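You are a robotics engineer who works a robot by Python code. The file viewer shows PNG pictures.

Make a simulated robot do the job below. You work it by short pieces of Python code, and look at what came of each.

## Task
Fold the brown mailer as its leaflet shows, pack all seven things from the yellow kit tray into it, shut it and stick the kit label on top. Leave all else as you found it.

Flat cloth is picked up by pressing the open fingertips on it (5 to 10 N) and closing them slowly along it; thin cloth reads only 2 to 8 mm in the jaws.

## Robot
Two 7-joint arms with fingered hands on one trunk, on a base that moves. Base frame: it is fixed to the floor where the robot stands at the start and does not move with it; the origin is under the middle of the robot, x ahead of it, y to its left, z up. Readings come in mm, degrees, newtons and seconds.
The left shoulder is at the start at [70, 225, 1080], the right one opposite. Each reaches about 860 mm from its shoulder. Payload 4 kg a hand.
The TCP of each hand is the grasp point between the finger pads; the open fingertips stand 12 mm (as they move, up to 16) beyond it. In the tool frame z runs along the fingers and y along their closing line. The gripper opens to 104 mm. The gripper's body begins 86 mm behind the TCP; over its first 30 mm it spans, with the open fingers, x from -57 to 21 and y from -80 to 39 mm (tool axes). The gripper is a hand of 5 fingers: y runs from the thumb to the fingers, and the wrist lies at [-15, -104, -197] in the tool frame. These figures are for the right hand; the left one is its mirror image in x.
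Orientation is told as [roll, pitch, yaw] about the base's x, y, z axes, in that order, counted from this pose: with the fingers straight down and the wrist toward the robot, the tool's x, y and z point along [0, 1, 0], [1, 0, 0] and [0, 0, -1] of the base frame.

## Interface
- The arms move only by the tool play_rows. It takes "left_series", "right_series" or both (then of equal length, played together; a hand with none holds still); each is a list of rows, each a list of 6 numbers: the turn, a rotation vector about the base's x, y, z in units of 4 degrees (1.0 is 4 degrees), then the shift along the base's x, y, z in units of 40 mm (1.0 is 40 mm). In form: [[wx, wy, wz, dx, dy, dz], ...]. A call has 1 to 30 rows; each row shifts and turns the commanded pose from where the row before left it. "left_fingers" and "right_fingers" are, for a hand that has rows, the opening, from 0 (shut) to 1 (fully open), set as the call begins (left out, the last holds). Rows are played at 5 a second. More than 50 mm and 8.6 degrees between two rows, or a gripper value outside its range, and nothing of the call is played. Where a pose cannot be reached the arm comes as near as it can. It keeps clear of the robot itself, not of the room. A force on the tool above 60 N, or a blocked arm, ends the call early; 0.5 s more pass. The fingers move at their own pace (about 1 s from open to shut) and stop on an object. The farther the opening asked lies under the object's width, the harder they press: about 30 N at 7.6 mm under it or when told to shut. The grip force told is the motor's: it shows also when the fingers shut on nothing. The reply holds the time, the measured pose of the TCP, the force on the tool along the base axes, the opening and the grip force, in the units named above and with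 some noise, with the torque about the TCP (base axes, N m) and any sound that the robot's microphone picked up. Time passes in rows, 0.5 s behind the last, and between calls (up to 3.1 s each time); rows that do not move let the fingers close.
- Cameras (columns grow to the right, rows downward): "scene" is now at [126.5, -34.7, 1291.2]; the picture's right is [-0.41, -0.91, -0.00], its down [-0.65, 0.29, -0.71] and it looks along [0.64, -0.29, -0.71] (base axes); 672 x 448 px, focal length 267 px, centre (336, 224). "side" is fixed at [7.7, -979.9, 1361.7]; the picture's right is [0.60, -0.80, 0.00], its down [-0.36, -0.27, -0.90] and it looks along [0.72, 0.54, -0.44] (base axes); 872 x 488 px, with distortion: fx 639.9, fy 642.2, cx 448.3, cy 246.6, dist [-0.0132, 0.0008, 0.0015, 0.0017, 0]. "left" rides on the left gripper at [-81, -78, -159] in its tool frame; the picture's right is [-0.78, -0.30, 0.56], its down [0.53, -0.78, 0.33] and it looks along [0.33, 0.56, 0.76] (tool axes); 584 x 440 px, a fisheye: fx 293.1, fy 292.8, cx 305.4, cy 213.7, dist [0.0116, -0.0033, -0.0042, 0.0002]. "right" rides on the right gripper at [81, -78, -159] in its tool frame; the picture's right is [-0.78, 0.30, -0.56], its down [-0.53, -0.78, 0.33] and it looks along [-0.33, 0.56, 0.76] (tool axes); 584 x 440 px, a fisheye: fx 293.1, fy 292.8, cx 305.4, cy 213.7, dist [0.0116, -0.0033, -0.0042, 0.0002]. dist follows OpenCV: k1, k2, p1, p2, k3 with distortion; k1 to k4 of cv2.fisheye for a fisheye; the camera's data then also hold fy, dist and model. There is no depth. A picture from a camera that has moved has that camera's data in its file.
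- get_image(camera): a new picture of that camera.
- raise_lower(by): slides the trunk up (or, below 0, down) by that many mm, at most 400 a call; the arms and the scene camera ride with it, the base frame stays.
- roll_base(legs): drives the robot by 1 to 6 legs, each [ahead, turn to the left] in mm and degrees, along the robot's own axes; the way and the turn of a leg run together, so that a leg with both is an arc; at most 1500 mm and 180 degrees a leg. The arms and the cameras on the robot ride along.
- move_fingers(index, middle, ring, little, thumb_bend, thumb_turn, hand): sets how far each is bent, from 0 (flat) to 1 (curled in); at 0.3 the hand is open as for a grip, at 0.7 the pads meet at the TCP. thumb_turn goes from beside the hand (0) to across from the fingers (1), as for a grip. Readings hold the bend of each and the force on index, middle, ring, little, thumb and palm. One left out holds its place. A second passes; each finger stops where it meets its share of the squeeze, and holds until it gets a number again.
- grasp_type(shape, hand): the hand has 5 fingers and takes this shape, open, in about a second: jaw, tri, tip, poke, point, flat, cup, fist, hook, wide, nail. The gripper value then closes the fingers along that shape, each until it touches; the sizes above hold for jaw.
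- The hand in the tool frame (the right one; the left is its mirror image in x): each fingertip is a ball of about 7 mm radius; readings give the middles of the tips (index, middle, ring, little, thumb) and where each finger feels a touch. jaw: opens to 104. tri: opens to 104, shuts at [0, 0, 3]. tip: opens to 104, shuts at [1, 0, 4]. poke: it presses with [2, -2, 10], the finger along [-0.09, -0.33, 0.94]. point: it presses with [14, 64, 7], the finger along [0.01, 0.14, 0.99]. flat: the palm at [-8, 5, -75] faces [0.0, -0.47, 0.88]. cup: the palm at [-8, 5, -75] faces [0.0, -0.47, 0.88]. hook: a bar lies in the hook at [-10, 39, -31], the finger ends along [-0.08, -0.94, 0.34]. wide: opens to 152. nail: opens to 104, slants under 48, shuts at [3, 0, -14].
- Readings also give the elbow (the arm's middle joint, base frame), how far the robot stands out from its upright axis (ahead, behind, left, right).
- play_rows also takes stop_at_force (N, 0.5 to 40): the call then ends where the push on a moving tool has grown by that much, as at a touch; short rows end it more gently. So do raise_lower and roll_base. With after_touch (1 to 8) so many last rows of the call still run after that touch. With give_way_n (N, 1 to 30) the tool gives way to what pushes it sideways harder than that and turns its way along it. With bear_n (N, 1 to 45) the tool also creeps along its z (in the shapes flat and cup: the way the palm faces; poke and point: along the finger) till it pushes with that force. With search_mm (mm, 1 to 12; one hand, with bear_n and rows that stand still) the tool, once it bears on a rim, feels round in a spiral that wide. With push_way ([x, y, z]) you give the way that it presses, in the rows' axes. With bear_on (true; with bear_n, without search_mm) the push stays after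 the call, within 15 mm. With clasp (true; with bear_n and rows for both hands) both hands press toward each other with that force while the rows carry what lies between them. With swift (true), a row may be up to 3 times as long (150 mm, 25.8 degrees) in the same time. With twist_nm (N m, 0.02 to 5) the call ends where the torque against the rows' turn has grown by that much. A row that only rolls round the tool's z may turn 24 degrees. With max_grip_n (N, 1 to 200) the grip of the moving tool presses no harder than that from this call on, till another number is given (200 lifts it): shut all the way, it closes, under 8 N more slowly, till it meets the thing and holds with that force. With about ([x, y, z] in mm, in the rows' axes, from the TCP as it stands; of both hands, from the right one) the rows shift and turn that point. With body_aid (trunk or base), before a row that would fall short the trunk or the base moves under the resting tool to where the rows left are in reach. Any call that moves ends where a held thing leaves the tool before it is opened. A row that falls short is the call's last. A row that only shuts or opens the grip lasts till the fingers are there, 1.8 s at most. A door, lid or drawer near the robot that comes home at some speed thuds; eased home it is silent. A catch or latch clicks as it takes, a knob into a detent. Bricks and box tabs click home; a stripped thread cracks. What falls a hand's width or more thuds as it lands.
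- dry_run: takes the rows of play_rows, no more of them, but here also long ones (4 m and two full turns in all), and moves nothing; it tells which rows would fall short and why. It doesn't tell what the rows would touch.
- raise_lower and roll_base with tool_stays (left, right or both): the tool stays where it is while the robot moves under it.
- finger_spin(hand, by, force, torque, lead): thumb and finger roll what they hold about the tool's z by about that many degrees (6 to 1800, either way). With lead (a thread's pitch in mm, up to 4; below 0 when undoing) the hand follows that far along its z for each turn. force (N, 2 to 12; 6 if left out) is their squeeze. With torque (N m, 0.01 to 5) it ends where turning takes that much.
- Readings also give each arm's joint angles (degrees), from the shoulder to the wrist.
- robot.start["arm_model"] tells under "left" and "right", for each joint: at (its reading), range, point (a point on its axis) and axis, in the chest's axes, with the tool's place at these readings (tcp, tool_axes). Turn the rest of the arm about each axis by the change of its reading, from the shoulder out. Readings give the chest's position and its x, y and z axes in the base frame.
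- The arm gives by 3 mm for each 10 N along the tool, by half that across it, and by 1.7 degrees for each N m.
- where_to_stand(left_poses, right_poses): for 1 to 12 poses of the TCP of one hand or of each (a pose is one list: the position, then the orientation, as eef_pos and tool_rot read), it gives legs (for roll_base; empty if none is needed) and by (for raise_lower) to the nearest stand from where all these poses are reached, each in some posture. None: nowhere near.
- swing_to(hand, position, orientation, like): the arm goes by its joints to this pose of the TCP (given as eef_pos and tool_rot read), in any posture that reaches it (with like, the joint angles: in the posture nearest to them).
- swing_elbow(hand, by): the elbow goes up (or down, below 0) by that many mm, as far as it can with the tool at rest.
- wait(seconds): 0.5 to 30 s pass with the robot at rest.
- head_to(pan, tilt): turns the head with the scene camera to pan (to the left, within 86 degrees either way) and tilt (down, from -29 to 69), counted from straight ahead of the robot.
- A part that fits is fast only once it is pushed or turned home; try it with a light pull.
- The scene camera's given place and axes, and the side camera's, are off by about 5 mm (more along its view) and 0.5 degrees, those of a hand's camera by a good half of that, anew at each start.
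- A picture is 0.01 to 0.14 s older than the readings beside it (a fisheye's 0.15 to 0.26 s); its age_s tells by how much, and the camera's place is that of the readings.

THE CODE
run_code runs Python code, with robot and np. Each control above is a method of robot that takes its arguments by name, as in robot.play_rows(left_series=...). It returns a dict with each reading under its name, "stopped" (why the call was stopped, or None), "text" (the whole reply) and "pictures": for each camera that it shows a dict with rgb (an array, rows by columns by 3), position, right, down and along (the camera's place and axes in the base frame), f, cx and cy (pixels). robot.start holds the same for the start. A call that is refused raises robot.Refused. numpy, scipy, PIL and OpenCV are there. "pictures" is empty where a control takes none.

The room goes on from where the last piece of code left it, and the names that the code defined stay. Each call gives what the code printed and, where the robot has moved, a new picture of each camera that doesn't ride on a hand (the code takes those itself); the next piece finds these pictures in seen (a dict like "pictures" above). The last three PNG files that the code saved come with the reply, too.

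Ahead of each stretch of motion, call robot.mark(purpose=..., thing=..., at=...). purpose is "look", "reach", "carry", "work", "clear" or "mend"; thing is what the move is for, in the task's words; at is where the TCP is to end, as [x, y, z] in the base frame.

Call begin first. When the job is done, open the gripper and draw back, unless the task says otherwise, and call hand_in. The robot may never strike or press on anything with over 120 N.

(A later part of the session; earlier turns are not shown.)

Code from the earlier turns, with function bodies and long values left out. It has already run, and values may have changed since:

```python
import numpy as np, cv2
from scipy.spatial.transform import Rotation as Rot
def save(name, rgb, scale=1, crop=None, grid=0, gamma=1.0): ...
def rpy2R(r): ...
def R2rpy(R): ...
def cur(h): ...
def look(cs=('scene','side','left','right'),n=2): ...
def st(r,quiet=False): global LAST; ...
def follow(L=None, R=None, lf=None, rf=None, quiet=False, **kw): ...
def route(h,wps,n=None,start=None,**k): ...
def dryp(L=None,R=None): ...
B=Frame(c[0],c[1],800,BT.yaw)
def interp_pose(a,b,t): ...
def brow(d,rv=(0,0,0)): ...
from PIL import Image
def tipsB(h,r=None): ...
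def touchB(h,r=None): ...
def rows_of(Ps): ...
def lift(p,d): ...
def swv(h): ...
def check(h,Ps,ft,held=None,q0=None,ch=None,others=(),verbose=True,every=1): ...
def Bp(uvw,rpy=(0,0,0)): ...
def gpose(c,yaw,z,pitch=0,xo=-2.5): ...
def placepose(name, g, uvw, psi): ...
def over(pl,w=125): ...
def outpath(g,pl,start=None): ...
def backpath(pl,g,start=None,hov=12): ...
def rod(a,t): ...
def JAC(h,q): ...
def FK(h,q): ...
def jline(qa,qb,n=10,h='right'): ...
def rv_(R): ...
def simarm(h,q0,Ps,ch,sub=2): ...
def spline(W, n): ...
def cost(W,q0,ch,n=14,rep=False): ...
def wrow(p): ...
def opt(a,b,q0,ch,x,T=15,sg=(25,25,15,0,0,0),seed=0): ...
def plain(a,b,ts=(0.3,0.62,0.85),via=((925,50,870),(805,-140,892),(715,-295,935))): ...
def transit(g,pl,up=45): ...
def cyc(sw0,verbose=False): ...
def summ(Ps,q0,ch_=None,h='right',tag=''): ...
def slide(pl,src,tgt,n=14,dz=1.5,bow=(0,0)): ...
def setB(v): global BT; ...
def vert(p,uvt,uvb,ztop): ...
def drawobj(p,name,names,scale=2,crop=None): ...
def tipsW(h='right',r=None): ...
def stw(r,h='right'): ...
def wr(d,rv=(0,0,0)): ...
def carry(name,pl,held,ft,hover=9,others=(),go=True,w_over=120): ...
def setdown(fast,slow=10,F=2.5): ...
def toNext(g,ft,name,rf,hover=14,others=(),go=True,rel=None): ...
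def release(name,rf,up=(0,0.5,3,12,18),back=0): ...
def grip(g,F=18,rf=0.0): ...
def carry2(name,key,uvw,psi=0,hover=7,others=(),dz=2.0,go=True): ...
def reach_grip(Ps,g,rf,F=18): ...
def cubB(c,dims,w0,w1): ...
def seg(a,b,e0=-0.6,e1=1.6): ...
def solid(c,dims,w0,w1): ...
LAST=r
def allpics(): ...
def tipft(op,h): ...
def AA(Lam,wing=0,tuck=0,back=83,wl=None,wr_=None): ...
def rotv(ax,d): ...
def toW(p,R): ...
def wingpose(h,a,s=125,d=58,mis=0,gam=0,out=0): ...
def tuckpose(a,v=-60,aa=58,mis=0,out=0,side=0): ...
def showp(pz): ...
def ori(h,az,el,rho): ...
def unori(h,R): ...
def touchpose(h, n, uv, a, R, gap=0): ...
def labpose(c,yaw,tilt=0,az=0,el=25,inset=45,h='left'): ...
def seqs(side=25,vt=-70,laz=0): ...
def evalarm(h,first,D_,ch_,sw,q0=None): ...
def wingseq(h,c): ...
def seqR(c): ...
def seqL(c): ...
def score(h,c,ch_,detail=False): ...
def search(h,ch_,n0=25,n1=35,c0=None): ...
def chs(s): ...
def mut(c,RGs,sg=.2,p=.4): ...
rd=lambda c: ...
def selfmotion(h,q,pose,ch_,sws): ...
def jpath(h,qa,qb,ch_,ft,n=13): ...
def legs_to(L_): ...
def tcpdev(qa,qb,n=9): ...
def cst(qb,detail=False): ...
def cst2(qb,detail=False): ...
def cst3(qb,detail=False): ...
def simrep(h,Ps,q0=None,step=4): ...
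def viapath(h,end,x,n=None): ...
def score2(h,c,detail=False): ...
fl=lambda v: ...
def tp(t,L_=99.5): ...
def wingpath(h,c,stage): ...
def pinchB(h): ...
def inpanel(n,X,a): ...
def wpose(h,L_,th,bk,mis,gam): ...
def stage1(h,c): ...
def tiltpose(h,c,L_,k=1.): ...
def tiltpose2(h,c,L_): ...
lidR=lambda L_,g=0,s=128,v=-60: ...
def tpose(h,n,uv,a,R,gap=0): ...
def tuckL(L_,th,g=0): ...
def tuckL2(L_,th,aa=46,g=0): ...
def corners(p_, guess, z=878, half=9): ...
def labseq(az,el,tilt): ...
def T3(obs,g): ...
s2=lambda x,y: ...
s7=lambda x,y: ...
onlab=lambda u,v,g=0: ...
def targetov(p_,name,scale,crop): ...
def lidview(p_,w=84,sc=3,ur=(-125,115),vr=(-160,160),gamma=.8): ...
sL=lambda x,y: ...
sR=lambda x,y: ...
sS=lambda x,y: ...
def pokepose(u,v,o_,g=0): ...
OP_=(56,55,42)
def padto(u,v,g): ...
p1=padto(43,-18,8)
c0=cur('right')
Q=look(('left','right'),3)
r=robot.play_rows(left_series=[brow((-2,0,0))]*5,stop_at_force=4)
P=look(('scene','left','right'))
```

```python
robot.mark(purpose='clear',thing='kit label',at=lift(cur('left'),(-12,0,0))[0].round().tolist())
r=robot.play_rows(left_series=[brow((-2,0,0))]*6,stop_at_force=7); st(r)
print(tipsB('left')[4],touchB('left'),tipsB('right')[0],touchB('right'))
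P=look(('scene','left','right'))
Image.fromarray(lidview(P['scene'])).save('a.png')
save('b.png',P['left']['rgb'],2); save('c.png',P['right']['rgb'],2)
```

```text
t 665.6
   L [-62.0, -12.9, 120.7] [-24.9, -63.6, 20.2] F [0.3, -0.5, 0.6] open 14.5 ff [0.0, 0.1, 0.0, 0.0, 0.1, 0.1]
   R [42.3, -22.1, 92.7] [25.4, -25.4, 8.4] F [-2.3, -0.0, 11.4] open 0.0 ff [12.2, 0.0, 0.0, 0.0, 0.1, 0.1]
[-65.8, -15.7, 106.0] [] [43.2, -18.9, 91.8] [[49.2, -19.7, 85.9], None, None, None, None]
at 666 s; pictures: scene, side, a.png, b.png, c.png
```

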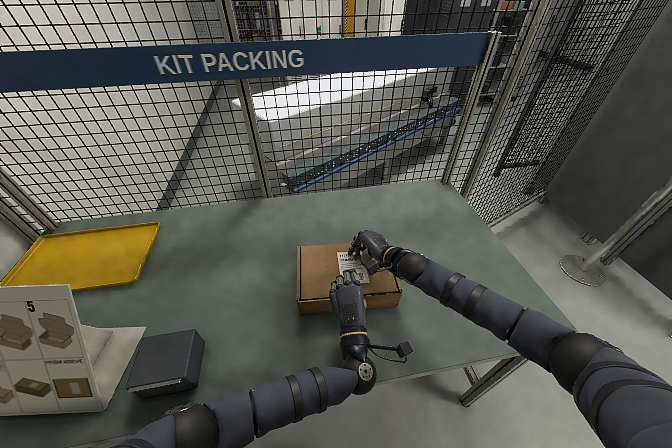

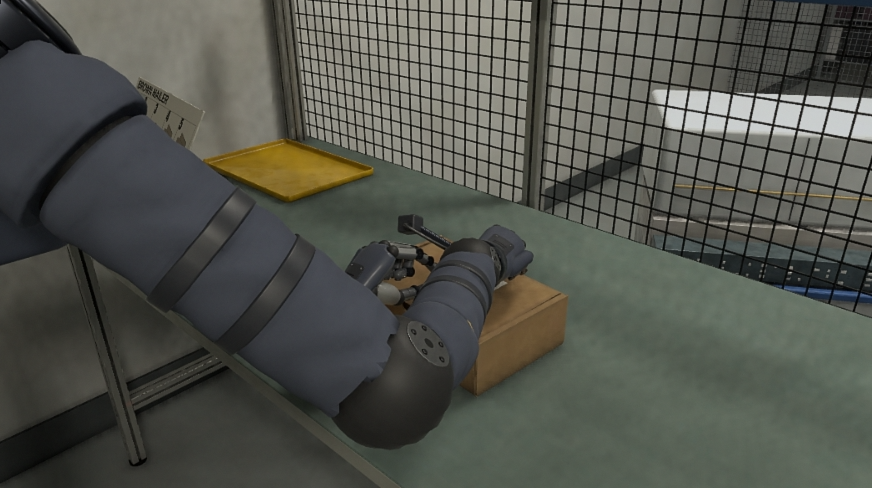

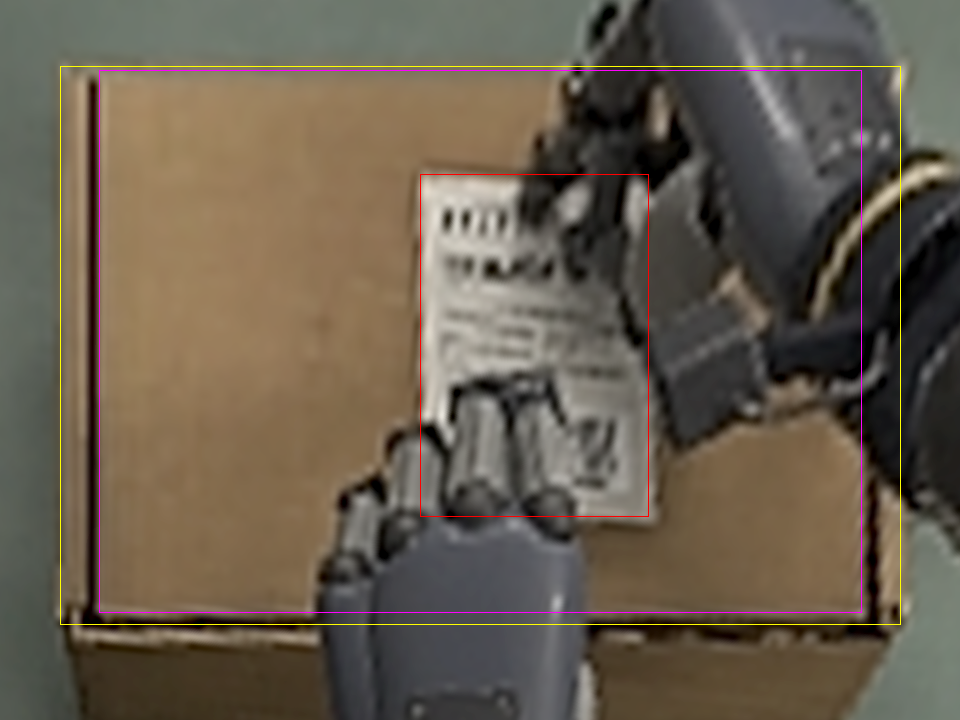

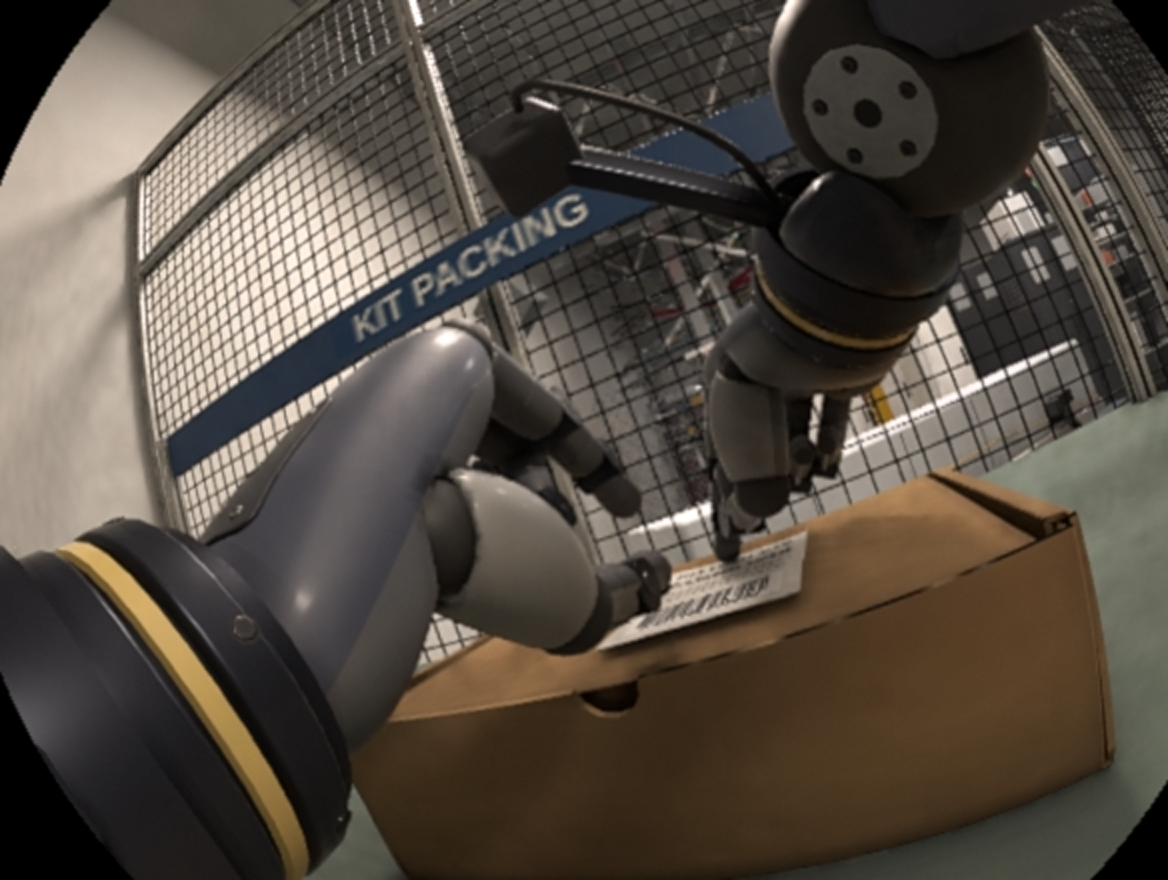

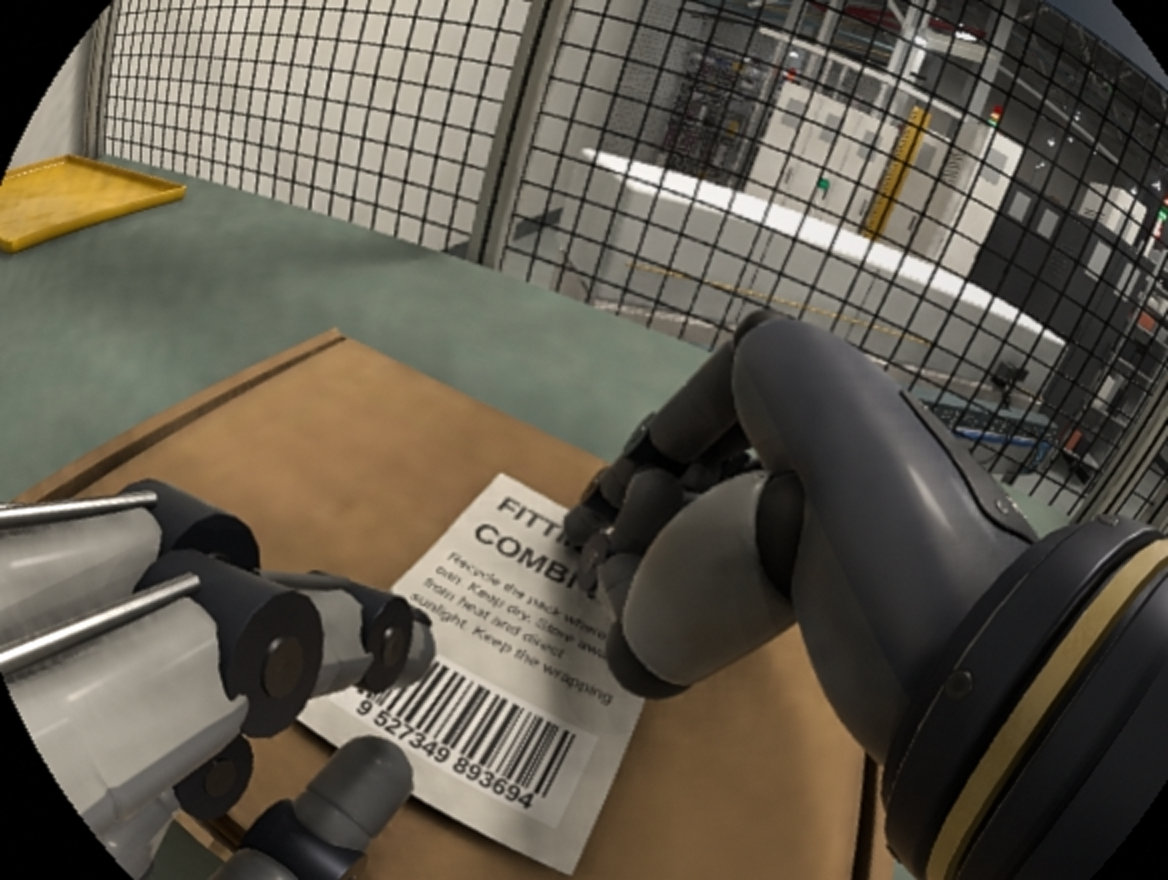

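```python
cL=cur('left'); RB=B.R.T@cL[1]
z=RB[:,2]; print('az',np.degrees(np.arctan2(z[1],z[0])),'el',np.degrees(np.arcsin(-z[2])))
for rho in range(-90,91,10):
    R_=ori('left',np.degrees(np.arctan2(z[1],z[0])),np.degrees(np.arcsin(-z[2])),rho)
    a_=np.degrees(Rot.from_matrix(R_@RB.T).magnitude())
    if a_<8: print('rho',rho,a_)
for end,o_ in [((-170,150,210),(-15,35,0)),((-150,170,220),(-20,40,20)),((-130,190,220),(-20,45,30)),((-190,130,200),(-10,30,20))]:
    W=[lift(cL,(-22,8,18)),toW(np.array(end,float),ori('left',*o_))]
    Ls=route('left',W)
    print(end,o_,len(Ls)); simrep('left',Ls); check('left',Ls,tipft(1,'left'))
    print(dryp(L=Ls)[:300])
```

```text
az -7.1945376936734835 el 23.78487046312099
rho 10 1.805111537463402
(-170, 150, 210) (-15, 35, 0) 7
left n 7 marg [92.0, 23.0, 61.0, 15.0, 86.0, 36.0, 52.0] q6 -79.0 -69.0 dq 12.0 ey 218.0 leaf 201 err 0.0 sw [41, 52] qe [27.0, 45.0, -86.0, 129.0, -63.0, -69.0, 95.0]
{'hand-box': (-4, 0), 'hand-other': (22, 0), 'lim2': (25, 0), '-err': (0, 6), 'lim6': (38, 2), 'lim4': (15, 6)}
   swivel [41, 48, 63] q end [27.0, 45.0, -86.0, 129.0, -63.0, -69.0, 95.0]
every row is in reach
(-150, 170, 220) (-20, 40, 20) 7
left n 7 marg [91.0, 23.0, 63.0, 12.0, 86.0, 36.0, 52.0] q6 -79.0 -71.0 dq 13.0 ey 219.0 leaf 205 err 0.0 sw [41, 50] qe [25.0, 45.0, -76.0, 132.0, -50.0, -71.0, 101.0]
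{'hand-box': (-4, 0), 'hand-other': (21, 0), 'lim2': (25, 0), '-err': (0, 6), 'lim6': (38, 2), 'lim4': (12, 6)}
   swivel [41, 45, 60] q end [25.0, 45.0, -76.0, 132.0, -50.0, -71.0, 102.0]
every row is in reach
(-130, 190, 220) (-20, 45, 30) 8
left n 8 marg [90.0, 23.0, 63.0, 11.0, 86.0, 36.0, 52.0] q6 -79.0 -75.0 dq 11.0 ey 218.0 leaf 206 err 0.0 sw [41, 45] qe [24.0, 44.0, -68.0, 133.0, -38.0, -75.0, 101.0]
{'hand-box': (-4, 0), 'hand-other': (22, 0), 'lim2': (25, 0), '-err': (0, 7), 'lim4': (11, 7)}
   swivel [41, 43, 54] q end [24.0, 44.0, -68.0, 132.0, -38.0, -75.0, 101.0]
every row is in reach
(-190, 130, 200) (-10, 30, 20) 7
left n 7 marg [83.0, 23.0, 63.0, 22.0, 86.0, 29.0, 52.0] q6 -86.0 -78.0 dq 10.0 ey 218.0 leaf 226 err 0.0 sw [41, 37] qe [17.0, 30.0, -84.0, 122.0, -75.0, -86.0, 105.0]
{'hand-box': (-4, 0), 'hand-other': (22, 0), 'lim2': (25, 0), '-err': (0, 6), 'lim6': (30, 4), 'lim4': (22, 6)}
   swivel [41, 38, 37] q end [17.0, 30.0, -84.0, 121.0, -75.0, -86.0, 105.0]
every row is in reach
at 666 s; pictures: scene, side
```

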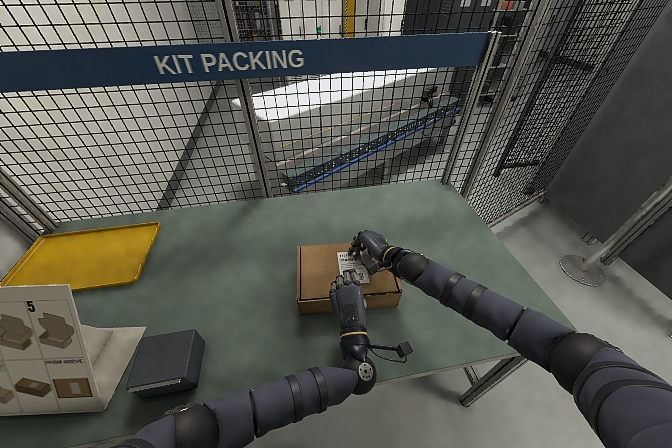

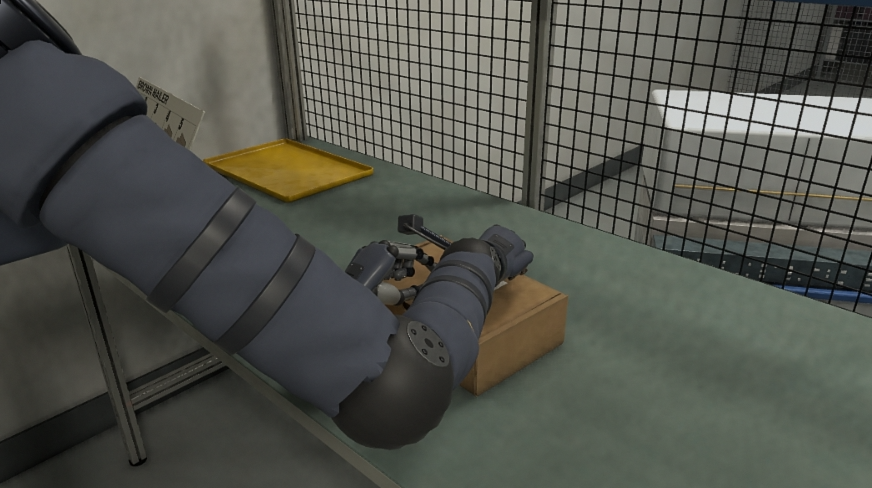

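```python
cL=cur('left')
LE=toW(np.array((-150,190,215.)),ori('left',-22,35,10))
Ls=route('left',[lift(cL,(-20,8,20)),LE],n=8)
simrep('left',Ls)
robot.mark(purpose='clear',thing='kit label',at=LE[0].round().tolist())
follow(L=Ls[:3],quiet=True)
print(B.l(cur('left')[0]).round(1))
def steprows(u,v,hi=14):
    c=cur('right'); F=np.array(LAST['right_contact_force'])
    T=np.array(tipsB('right')[0])
    c0=(c[0]-F*0.55,c[1])
    a=padto(T[0],T[1],6); m=padto((T[0]+u)/2,(T[1]+v)/2,hi); e=padto(u,v,7)
    return c0,[a,m,e]
c0,Rs=steprows(9,-18)
Rs=[Rs[0],Rs[1],Rs[2],Rs[2],Rs[2]]
robot.mark(purpose='reach',thing='kit label',at=Rs[-1][0].round().tolist())
r=robot.play_rows(left_series=rows_of([cur('left')]+Ls[3:]),left_fingers=1.0,right_series=rows_of([c0]+Rs)); st(r)
print(tipsB('right')[0],touchB('right'))
P=look(('scene','right'))
Image.fromarray(lidview(P['scene'])).save('a.png'); save('c.png',P['right']['rgb'],2)
```

```text
left n 8 marg [93.0, 23.0, 64.0, 15.0, 86.0, 36.0, 52.0] q6 -79.0 -62.0 dq 11.0 ey 218.0 leaf 199 err 0.0 sw [41, 55] qe [29.0, 54.0, -83.0, 129.0, -62.0, -62.0, 110.0]
[-99.4  48.7 162.3]
t 668.0
   L [-148.2, 189.3, 212.5] [-13.8, -53.7, -4.8] F [-0.3, 0.7, -0.5] open 98.5 ff [0.0, 0.0, 0.0, 0.1, 0.0, 0.0]
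   R [9.4, -20.1, 98.4] [25.1, -24.7, 8.4] F [-0.3, -0.4, 1.0] open 0.0 ff [0.0, 0.1, 0.0, 0.0, 0.0, 0.0]
[9.3, -16.3, 97.1] []
at 668 s; pictures: scene, side, a.png, c.png
```

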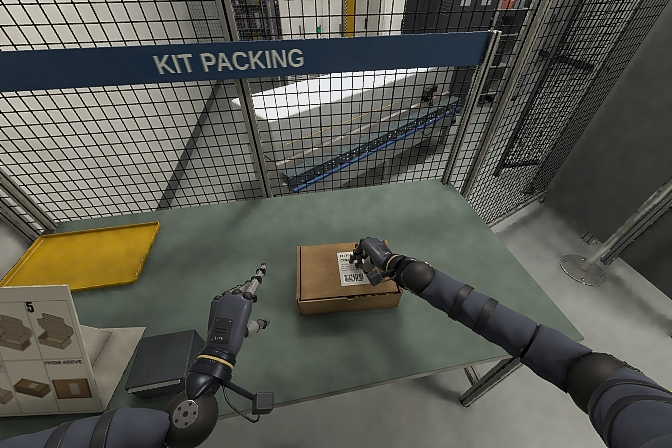

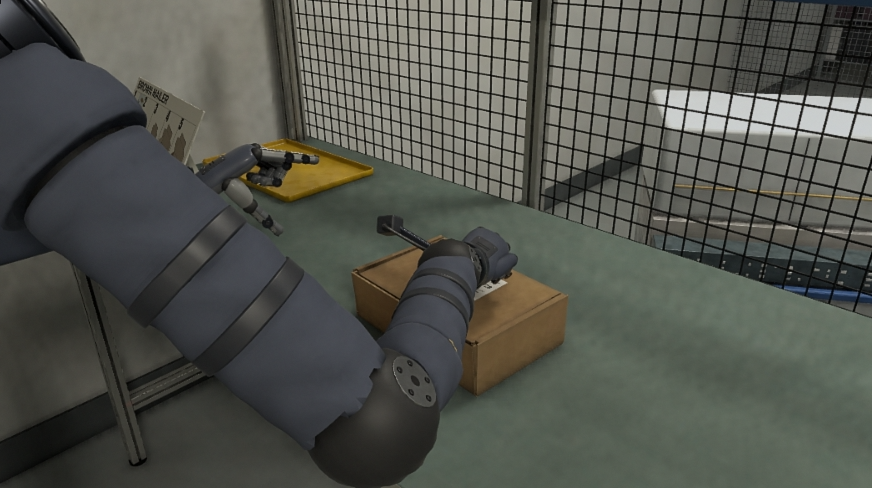

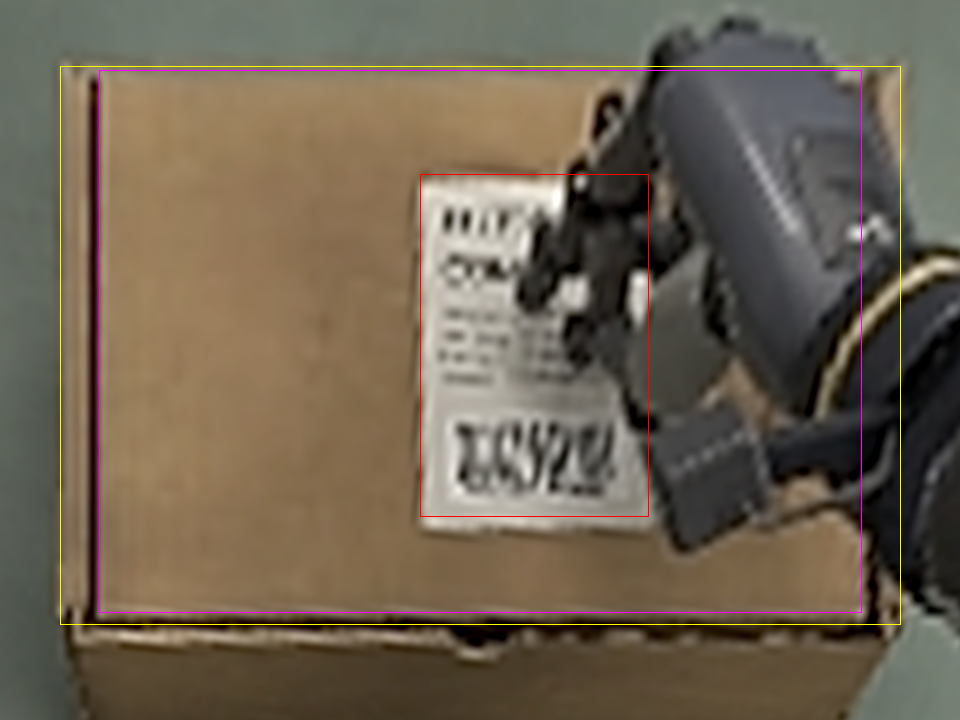

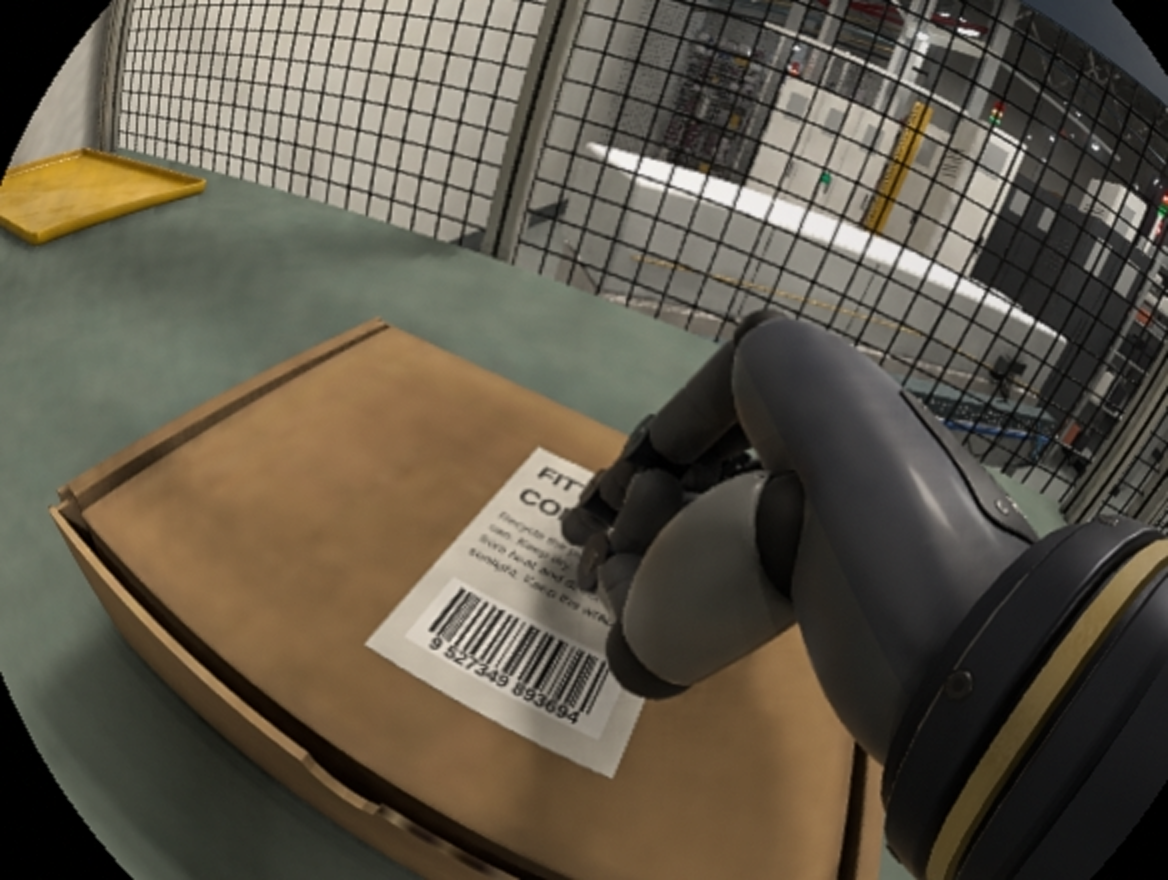

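```python
robot.mark(purpose='work',thing='kit label',at=padto(9,-17,0)[0].round().tolist())
r=robot.play_rows(right_series=[brow((0,0,-3))]*4,stop_at_force=3); st(r)
r=robot.play_rows(right_series=[[0]*6]*7,bear_n=12,push_way=[0,0,-1],bear_on=True); st(r)
print(tipsB('right')[0],touchB('right'))
P=look(('scene','right'))
Image.fromarray(lidview(P['scene'])).save('a.png'); save('c.png',P['right']['rgb'],2)
```

```text
t 669.4
   L [-148.7, 189.5, 212.6] [-13.9, -53.7, -4.8] F [0.3, 0.7, 0.1] open 98.5 ff [0.0, 0.0, 0.0, 0.0, 0.0, 0.0]
   R [8.2, -22.1, 91.7] [25.0, -24.8, 8.4] F [-0.9, 0.8, 1.0] open 0.0 ff [1.5, 0.0, 0.0, 0.1, 0.0, 0.0]
   >> stopped in row 4 (right hand): the force on the tool changed by as much as was asked; the commanded pose now lies on the row's line, as far along as the tool got
t 671.3
   L [-151.3, 190.1, 212.9] [-13.9, -53.8, -4.8] F [0.1, 0.3, 0.6] open 98.5 ff [0.0, 0.0, 0.0, 0.0, 0.0, 0.0]
   R [9.6, -20.6, 92.0] [25.6, -25.6, 8.3] F [-3.1, -0.6, 11.4] open 0.0 ff [12.3, 0.0, 0.0, 0.0, 0.1, 0.0]
[10.1, -17.8, 90.5] [[17.0, -18.6, 84.3], None, None, None, None]
at 671 s; pictures: scene, side, a.png, c.png
```

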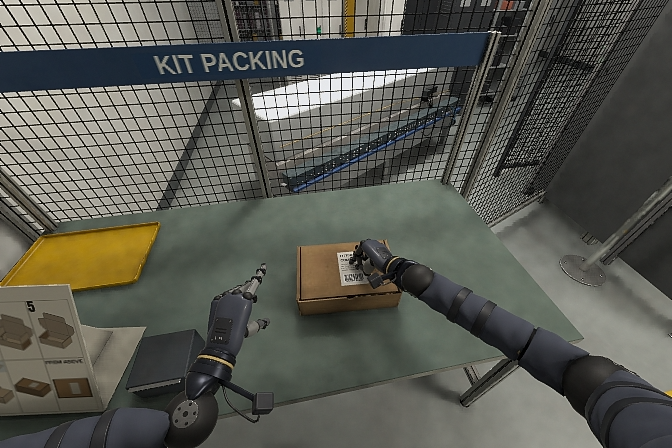

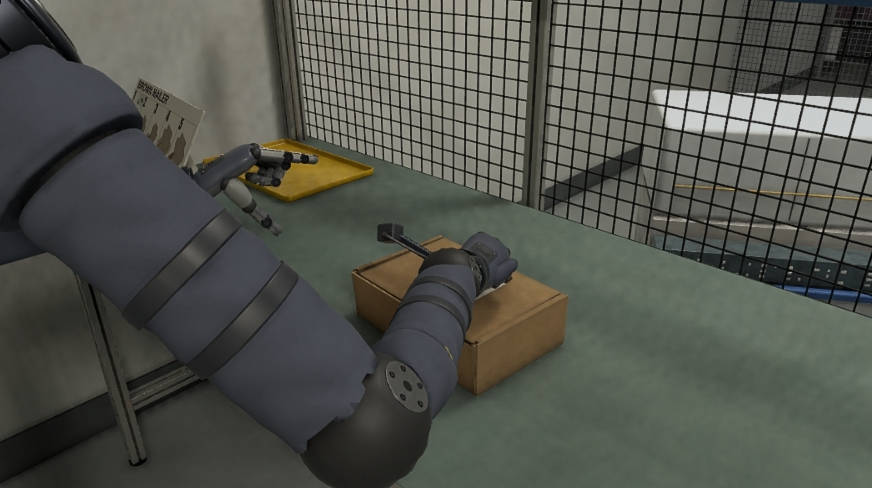

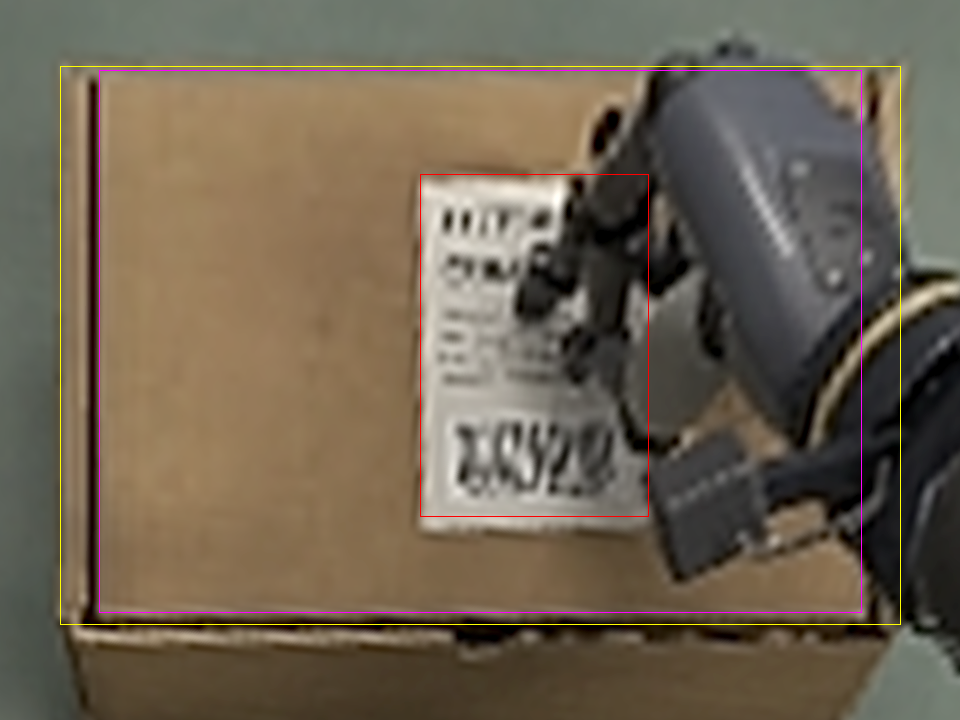

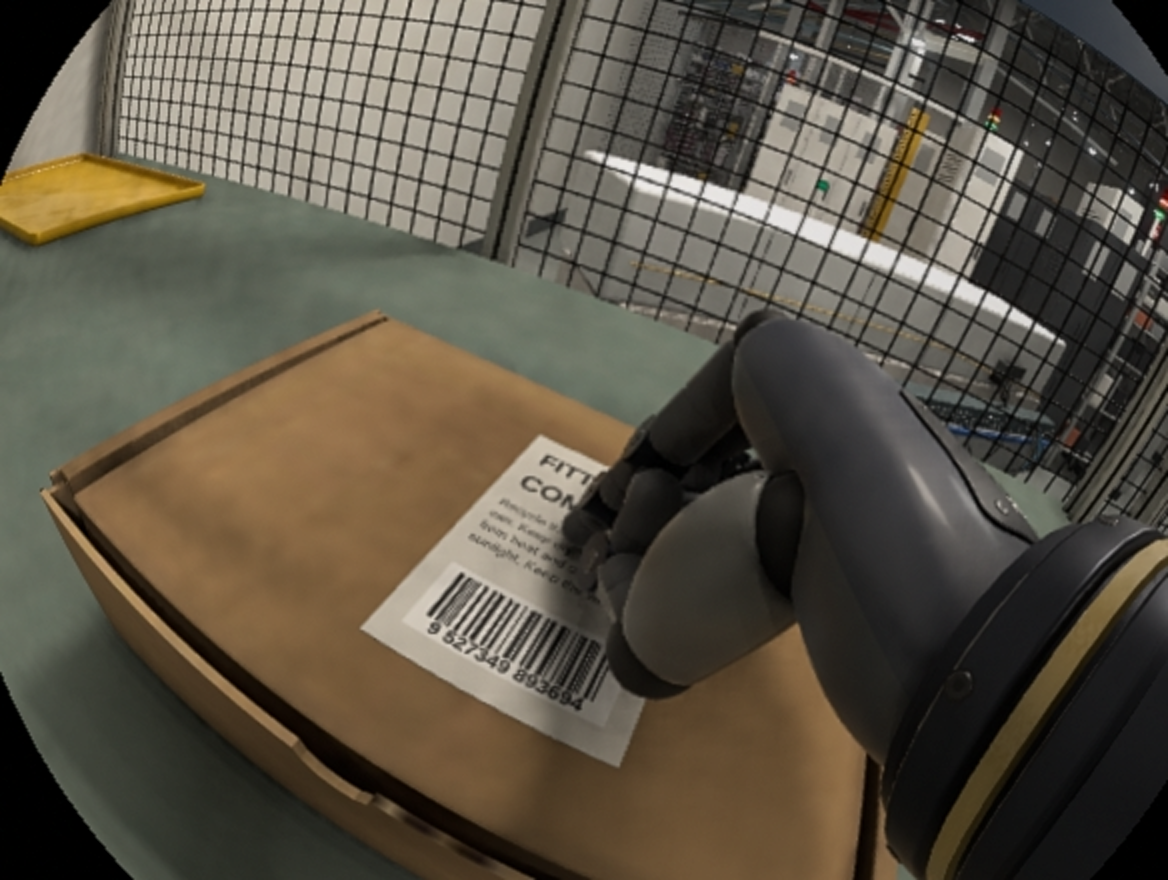

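```python
def press(u,v,n=12):
    c0,Rs=steprows(u,v,11)
    Rs[2]=lift(Rs[2],(0,0,-1))
    robot.mark(purpose='work',thing='kit label',at=padto(u,v,0)[0].round().tolist())
    r=robot.play_rows(right_series=rows_of([c0]+Rs)); st(r,True)
    print('over',tipsB('right')[0],r['right_contact_force'],r['stopped'])
    r=robot.play_rows(right_series=[brow((0,0,-3))]*4,stop_at_force=3); st(r,True)
    print('touch',tipsB('right')[0],r['right_contact_force'],r['stopped'])
    r=robot.play_rows(right_series=[[0]*6]*7,bear_n=n,push_way=[0,0,-1],bear_on=True); st(r)
    print(tipsB('right')[0],touchB('right'))
press(-21,-18)
press(-50,-18)
P=look(('scene','right','left'))
Image.fromarray(lidview(P['scene'])).save('a.png'); save('c.png',P['right']['rgb'],2); save('b.png',P['left']['rgb'],2)
```

```text
over [-22.6, -17.1, 95.3] [-0.4, 0.3, 0.2] None
   >> stopped in row 4 (right hand): the force on the tool changed by as much as was asked; the commanded pose now lies on the row's line, as far along as the tool got
touch [-21.0, -18.4, 90.6] [0.1, -0.1, 0.5] stopped in row 4 (right hand): the force on the tool changed by as much as was asked; the commanded pose now lies on the row's line, as far along as the tool got
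t 675.5
   L [-150.0, 189.4, 212.9] [-13.9, -53.8, -4.8] F [-0.5, 0.5, 0.2] open 98.5 ff [0.1, 0.1, 0.1, 0.0, 0.0, 0.0]
   R [-23.7, -22.3, 90.3] [25.4, -25.7, 8.4] F [-1.2, -1.3, 13.0] open 0.0 ff [12.6, 0.0, 0.0, 0.1, 0.0, 0.0]
[-22.3, -19.5, 89.1] [[-16.5, -19.5, 82.7], None, None, None, None]
over [-51.0, -18.7, 96.1] [-0.6, 0.1, -0.7] None
   >> stopped in row 4 (right hand): the force on the tool changed by as much as was asked; the commanded pose now lies on the row's line, as far along as the tool got
touch [-50.3, -16.8, 90.3] [0.1, 0.0, 0.6] stopped in row 4 (right hand): the force on the tool changed by as much as was asked; the commanded pose now lies on the row's line, as far along as the tool got
t 679.6
   L [-149.7, 189.9, 212.0] [-13.9, -53.8, -4.8] F [0.2, -0.2, 0.7] open 98.5 ff [0.1, 0.1, 0.0, 0.1, 0.0, 0.0]
   R [-52.2, -20.0, 90.2] [25.3, -26.0, 8.6] F [-1.8, -0.5, 10.4] open 0.0 ff [11.4, 0.0, 0.1, 0.0, 0.1, 0.1]
[-50.3, -16.7, 89.2] [[-44.3, -17.7, 81.7], None, None, None, None]
at 680 s; pictures: scene, side, a.png, c.png, b.png
```

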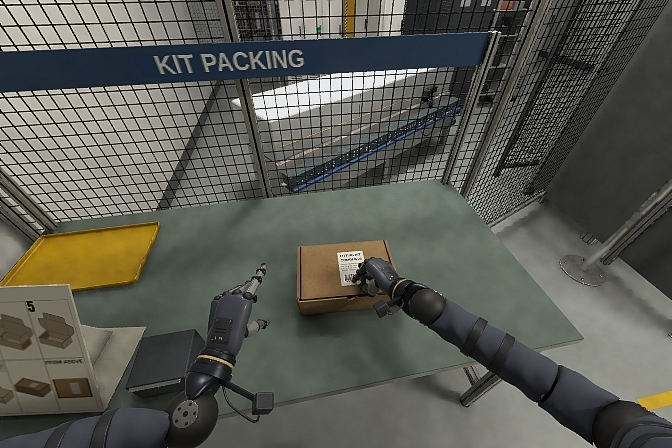

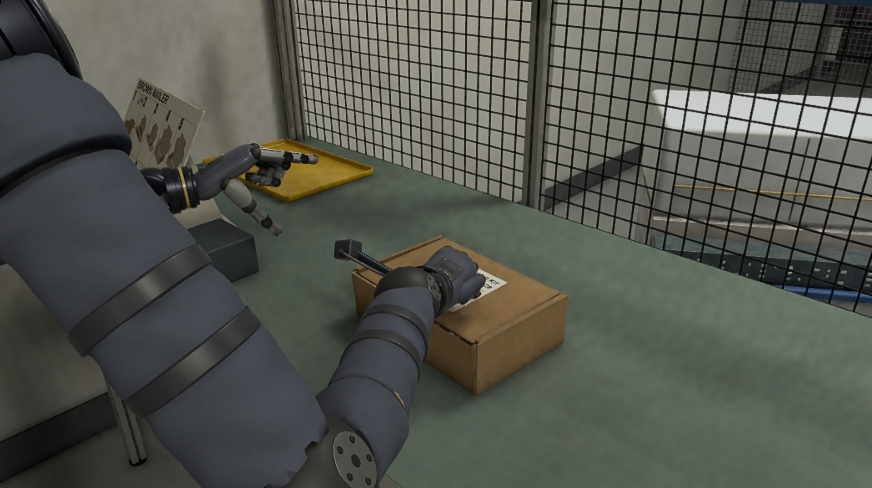

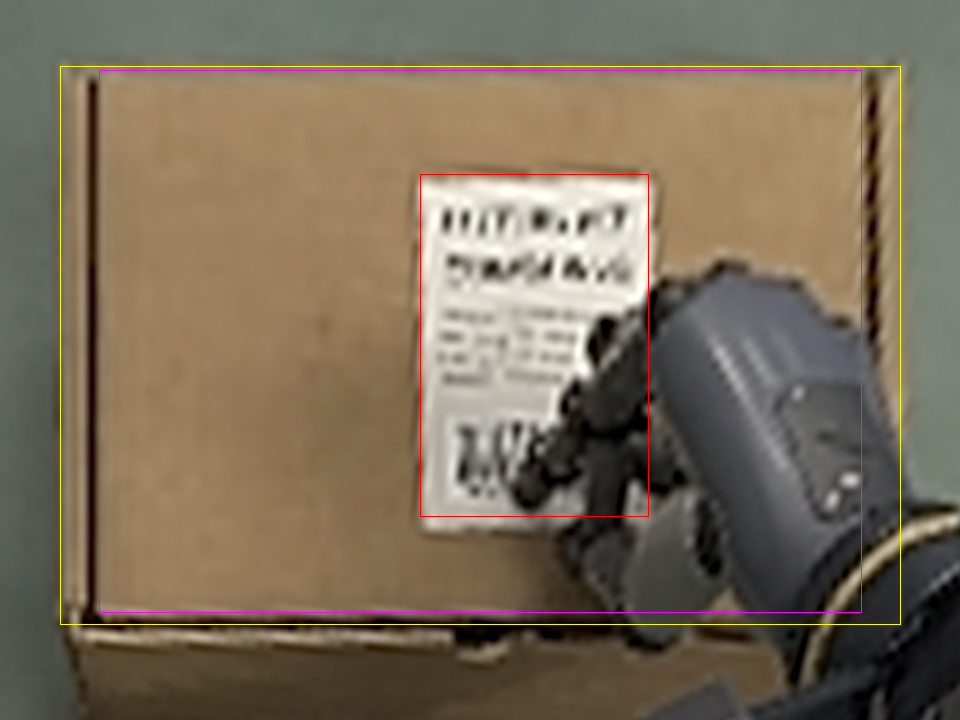

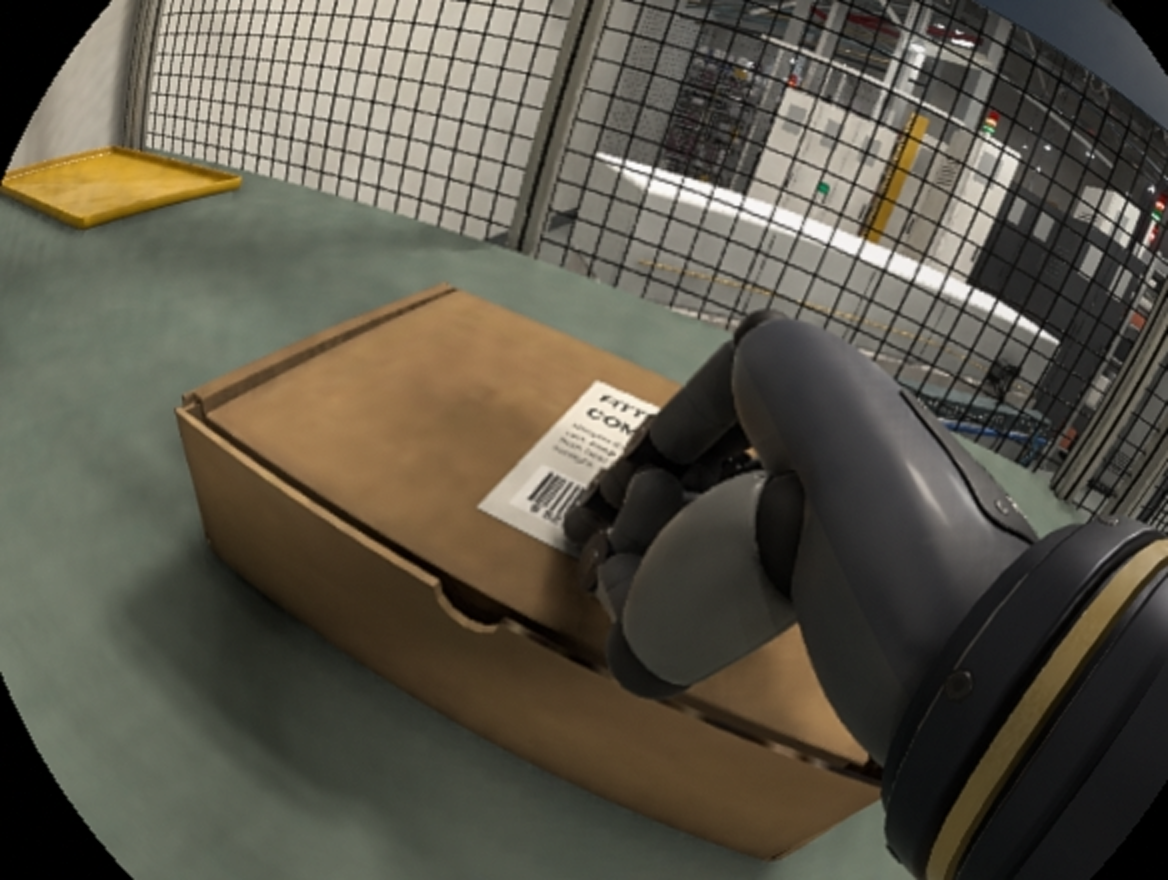

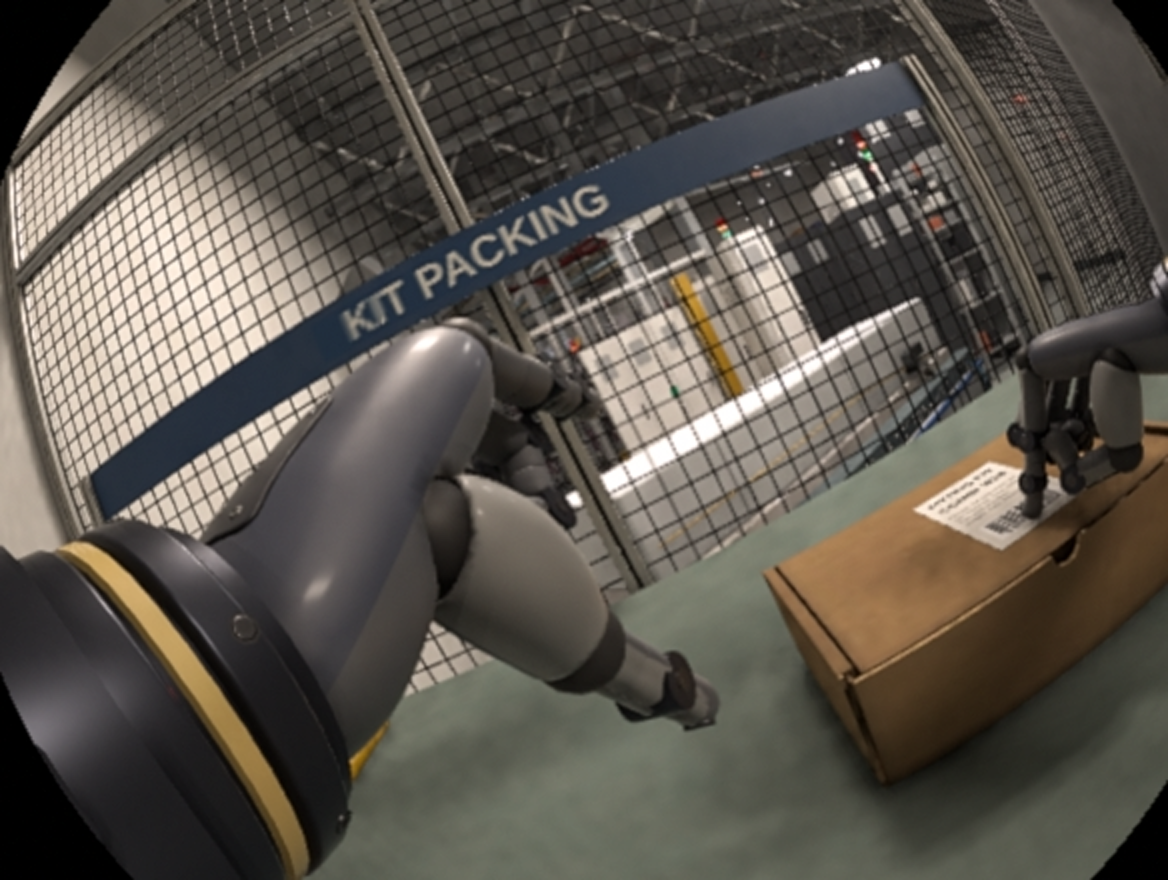

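```python
R0=ori('right',*OP_)
print(R2rpy(R0).round(1))
def dabs(pts,g=-8):
    c=cur('right'); F=np.array(LAST['right_contact_force']); T=np.array(tipsB('right')[0])
    c0=(c[0]-F*0.66,B.R@R0)
    Ps=[]; a=(T[0],T[1])
    for u,v in pts:
        Ps+=[pokepose(*a,OP_,6)]
        if np.hypot(u-a[0],v-a[1])>40: Ps+=[pokepose((u+a[0])/2,(v+a[1])/2,OP_,10)]
        Ps+=[pokepose(u,v,OP_,8),pokepose(u,v,OP_,-1)]+[pokepose(u,v,OP_,g)]*3
        a=(u,v)
    return c0,Ps
c0,Ps=dabs([(-49,6),(-21,6),(8,6),(37,6)])
print(len(Ps),B.l(c0[0]).round(1),B.l(pokepose(-50.3,-16.7,OP_,-9.5)[0]).round(1),B.l(padto(-50.3,-16.7,-9.5)[0]).round(1))
simrep('right',Ps); print(dryp(R=Ps))
print(np.abs(np.array(rows_of([c0]+Ps))).max(0))
```

```text
[0. 0. 0.]
24 [-51.  -19.7  83.3] [-51.4 -20.3  82.4] [-51.3 -20.3  80.1]
right n 24 marg [81.0, 53.0, 95.0, 42.0, 145.0, 89.0, 116.0] q6 -26.0 -18.0 dq 6.0 ey 377.0 leaf 632 err 0.0 sw [55, 50, 52, 52, 54, 56] qe [31.0, 30.0, -52.0, 82.0, 18.0, -18.0, 52.0]
every row is in reach
[0.         0.         0.         0.71215826 0.53977489 0.36381552]
at 680 s; pictures: scene, side
```

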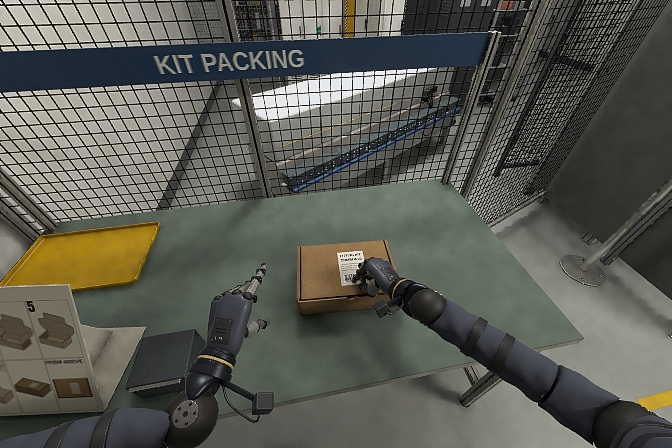

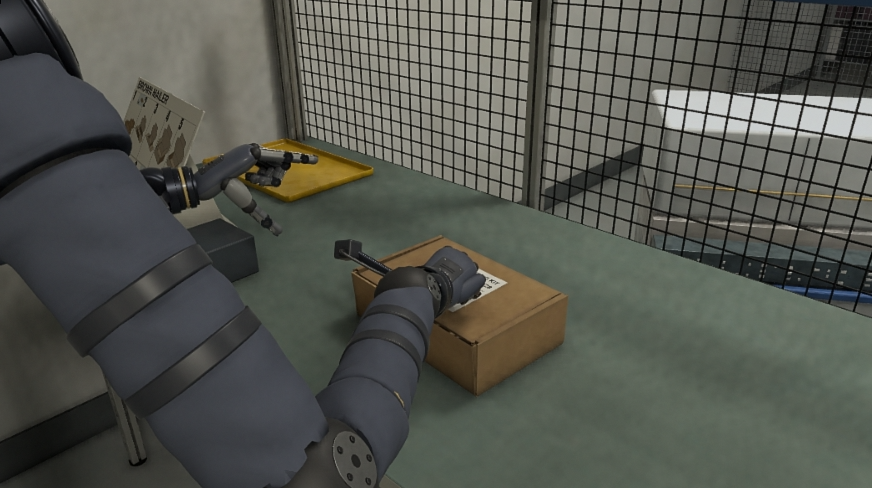

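```python
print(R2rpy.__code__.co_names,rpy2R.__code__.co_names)
RP_=ori('right',*OP_)
R0=np.array([[0,1,0],[1,0,0],[0,0,-1.]])
print(R2rpy(RP_).round(1)); st(LAST); print(tipsB('right')[0])
def dabs(pts,g=-8):
    c=cur('right'); F=np.array(LAST['right_contact_force']); T=np.array(tipsB('right')[0])
    c0=(c[0]-F*0.66,B.R@RP_)
    Ps=[]; a=(T[0],T[1])
    for u,v in pts:
        Ps+=[pokepose(*a,OP_,6)]
        if np.hypot(u-a[0],v-a[1])>40: Ps+=[pokepose((u+a[0])/2,(v+a[1])/2,OP_,10)]
        Ps+=[pokepose(u,v,OP_,8),pokepose(u,v,OP_,-1)]+[pokepose(u,v,OP_,g)]*3
        a=(u,v)
    return c0,Ps
c0,Ps=dabs([(-49,6),(-21,6),(8,6),(37,6)])
print(len(Ps),B.l(c0[0]).round(1),B.l(pokepose(-50.3,-16.7,OP_,-9.5)[0]).round(1),B.l(padto(-50.3,-16.7,-9.5)[0]).round(1))
simrep('right',Ps); print(dryp(R=Ps))
print(np.array(rows_of([c0]+Ps))[:7].round(2))
```

```text
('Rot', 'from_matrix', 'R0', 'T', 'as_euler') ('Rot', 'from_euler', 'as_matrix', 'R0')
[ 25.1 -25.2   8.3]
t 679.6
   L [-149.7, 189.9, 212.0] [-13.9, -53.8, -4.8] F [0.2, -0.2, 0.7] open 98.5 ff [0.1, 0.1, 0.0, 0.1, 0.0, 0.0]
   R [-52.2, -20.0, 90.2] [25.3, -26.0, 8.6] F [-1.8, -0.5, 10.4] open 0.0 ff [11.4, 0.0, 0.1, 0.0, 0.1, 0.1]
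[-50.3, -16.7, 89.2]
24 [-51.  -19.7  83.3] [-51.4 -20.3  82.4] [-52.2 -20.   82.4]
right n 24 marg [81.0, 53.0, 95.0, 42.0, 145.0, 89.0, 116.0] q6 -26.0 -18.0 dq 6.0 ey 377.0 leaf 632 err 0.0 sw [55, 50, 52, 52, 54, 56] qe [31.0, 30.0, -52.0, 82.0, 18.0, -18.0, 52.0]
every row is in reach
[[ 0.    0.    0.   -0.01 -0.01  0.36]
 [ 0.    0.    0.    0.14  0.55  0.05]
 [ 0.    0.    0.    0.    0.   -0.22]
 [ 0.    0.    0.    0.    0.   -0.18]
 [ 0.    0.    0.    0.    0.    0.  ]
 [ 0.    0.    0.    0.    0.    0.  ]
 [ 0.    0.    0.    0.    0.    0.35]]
at 680 s; pictures: scene, side
```

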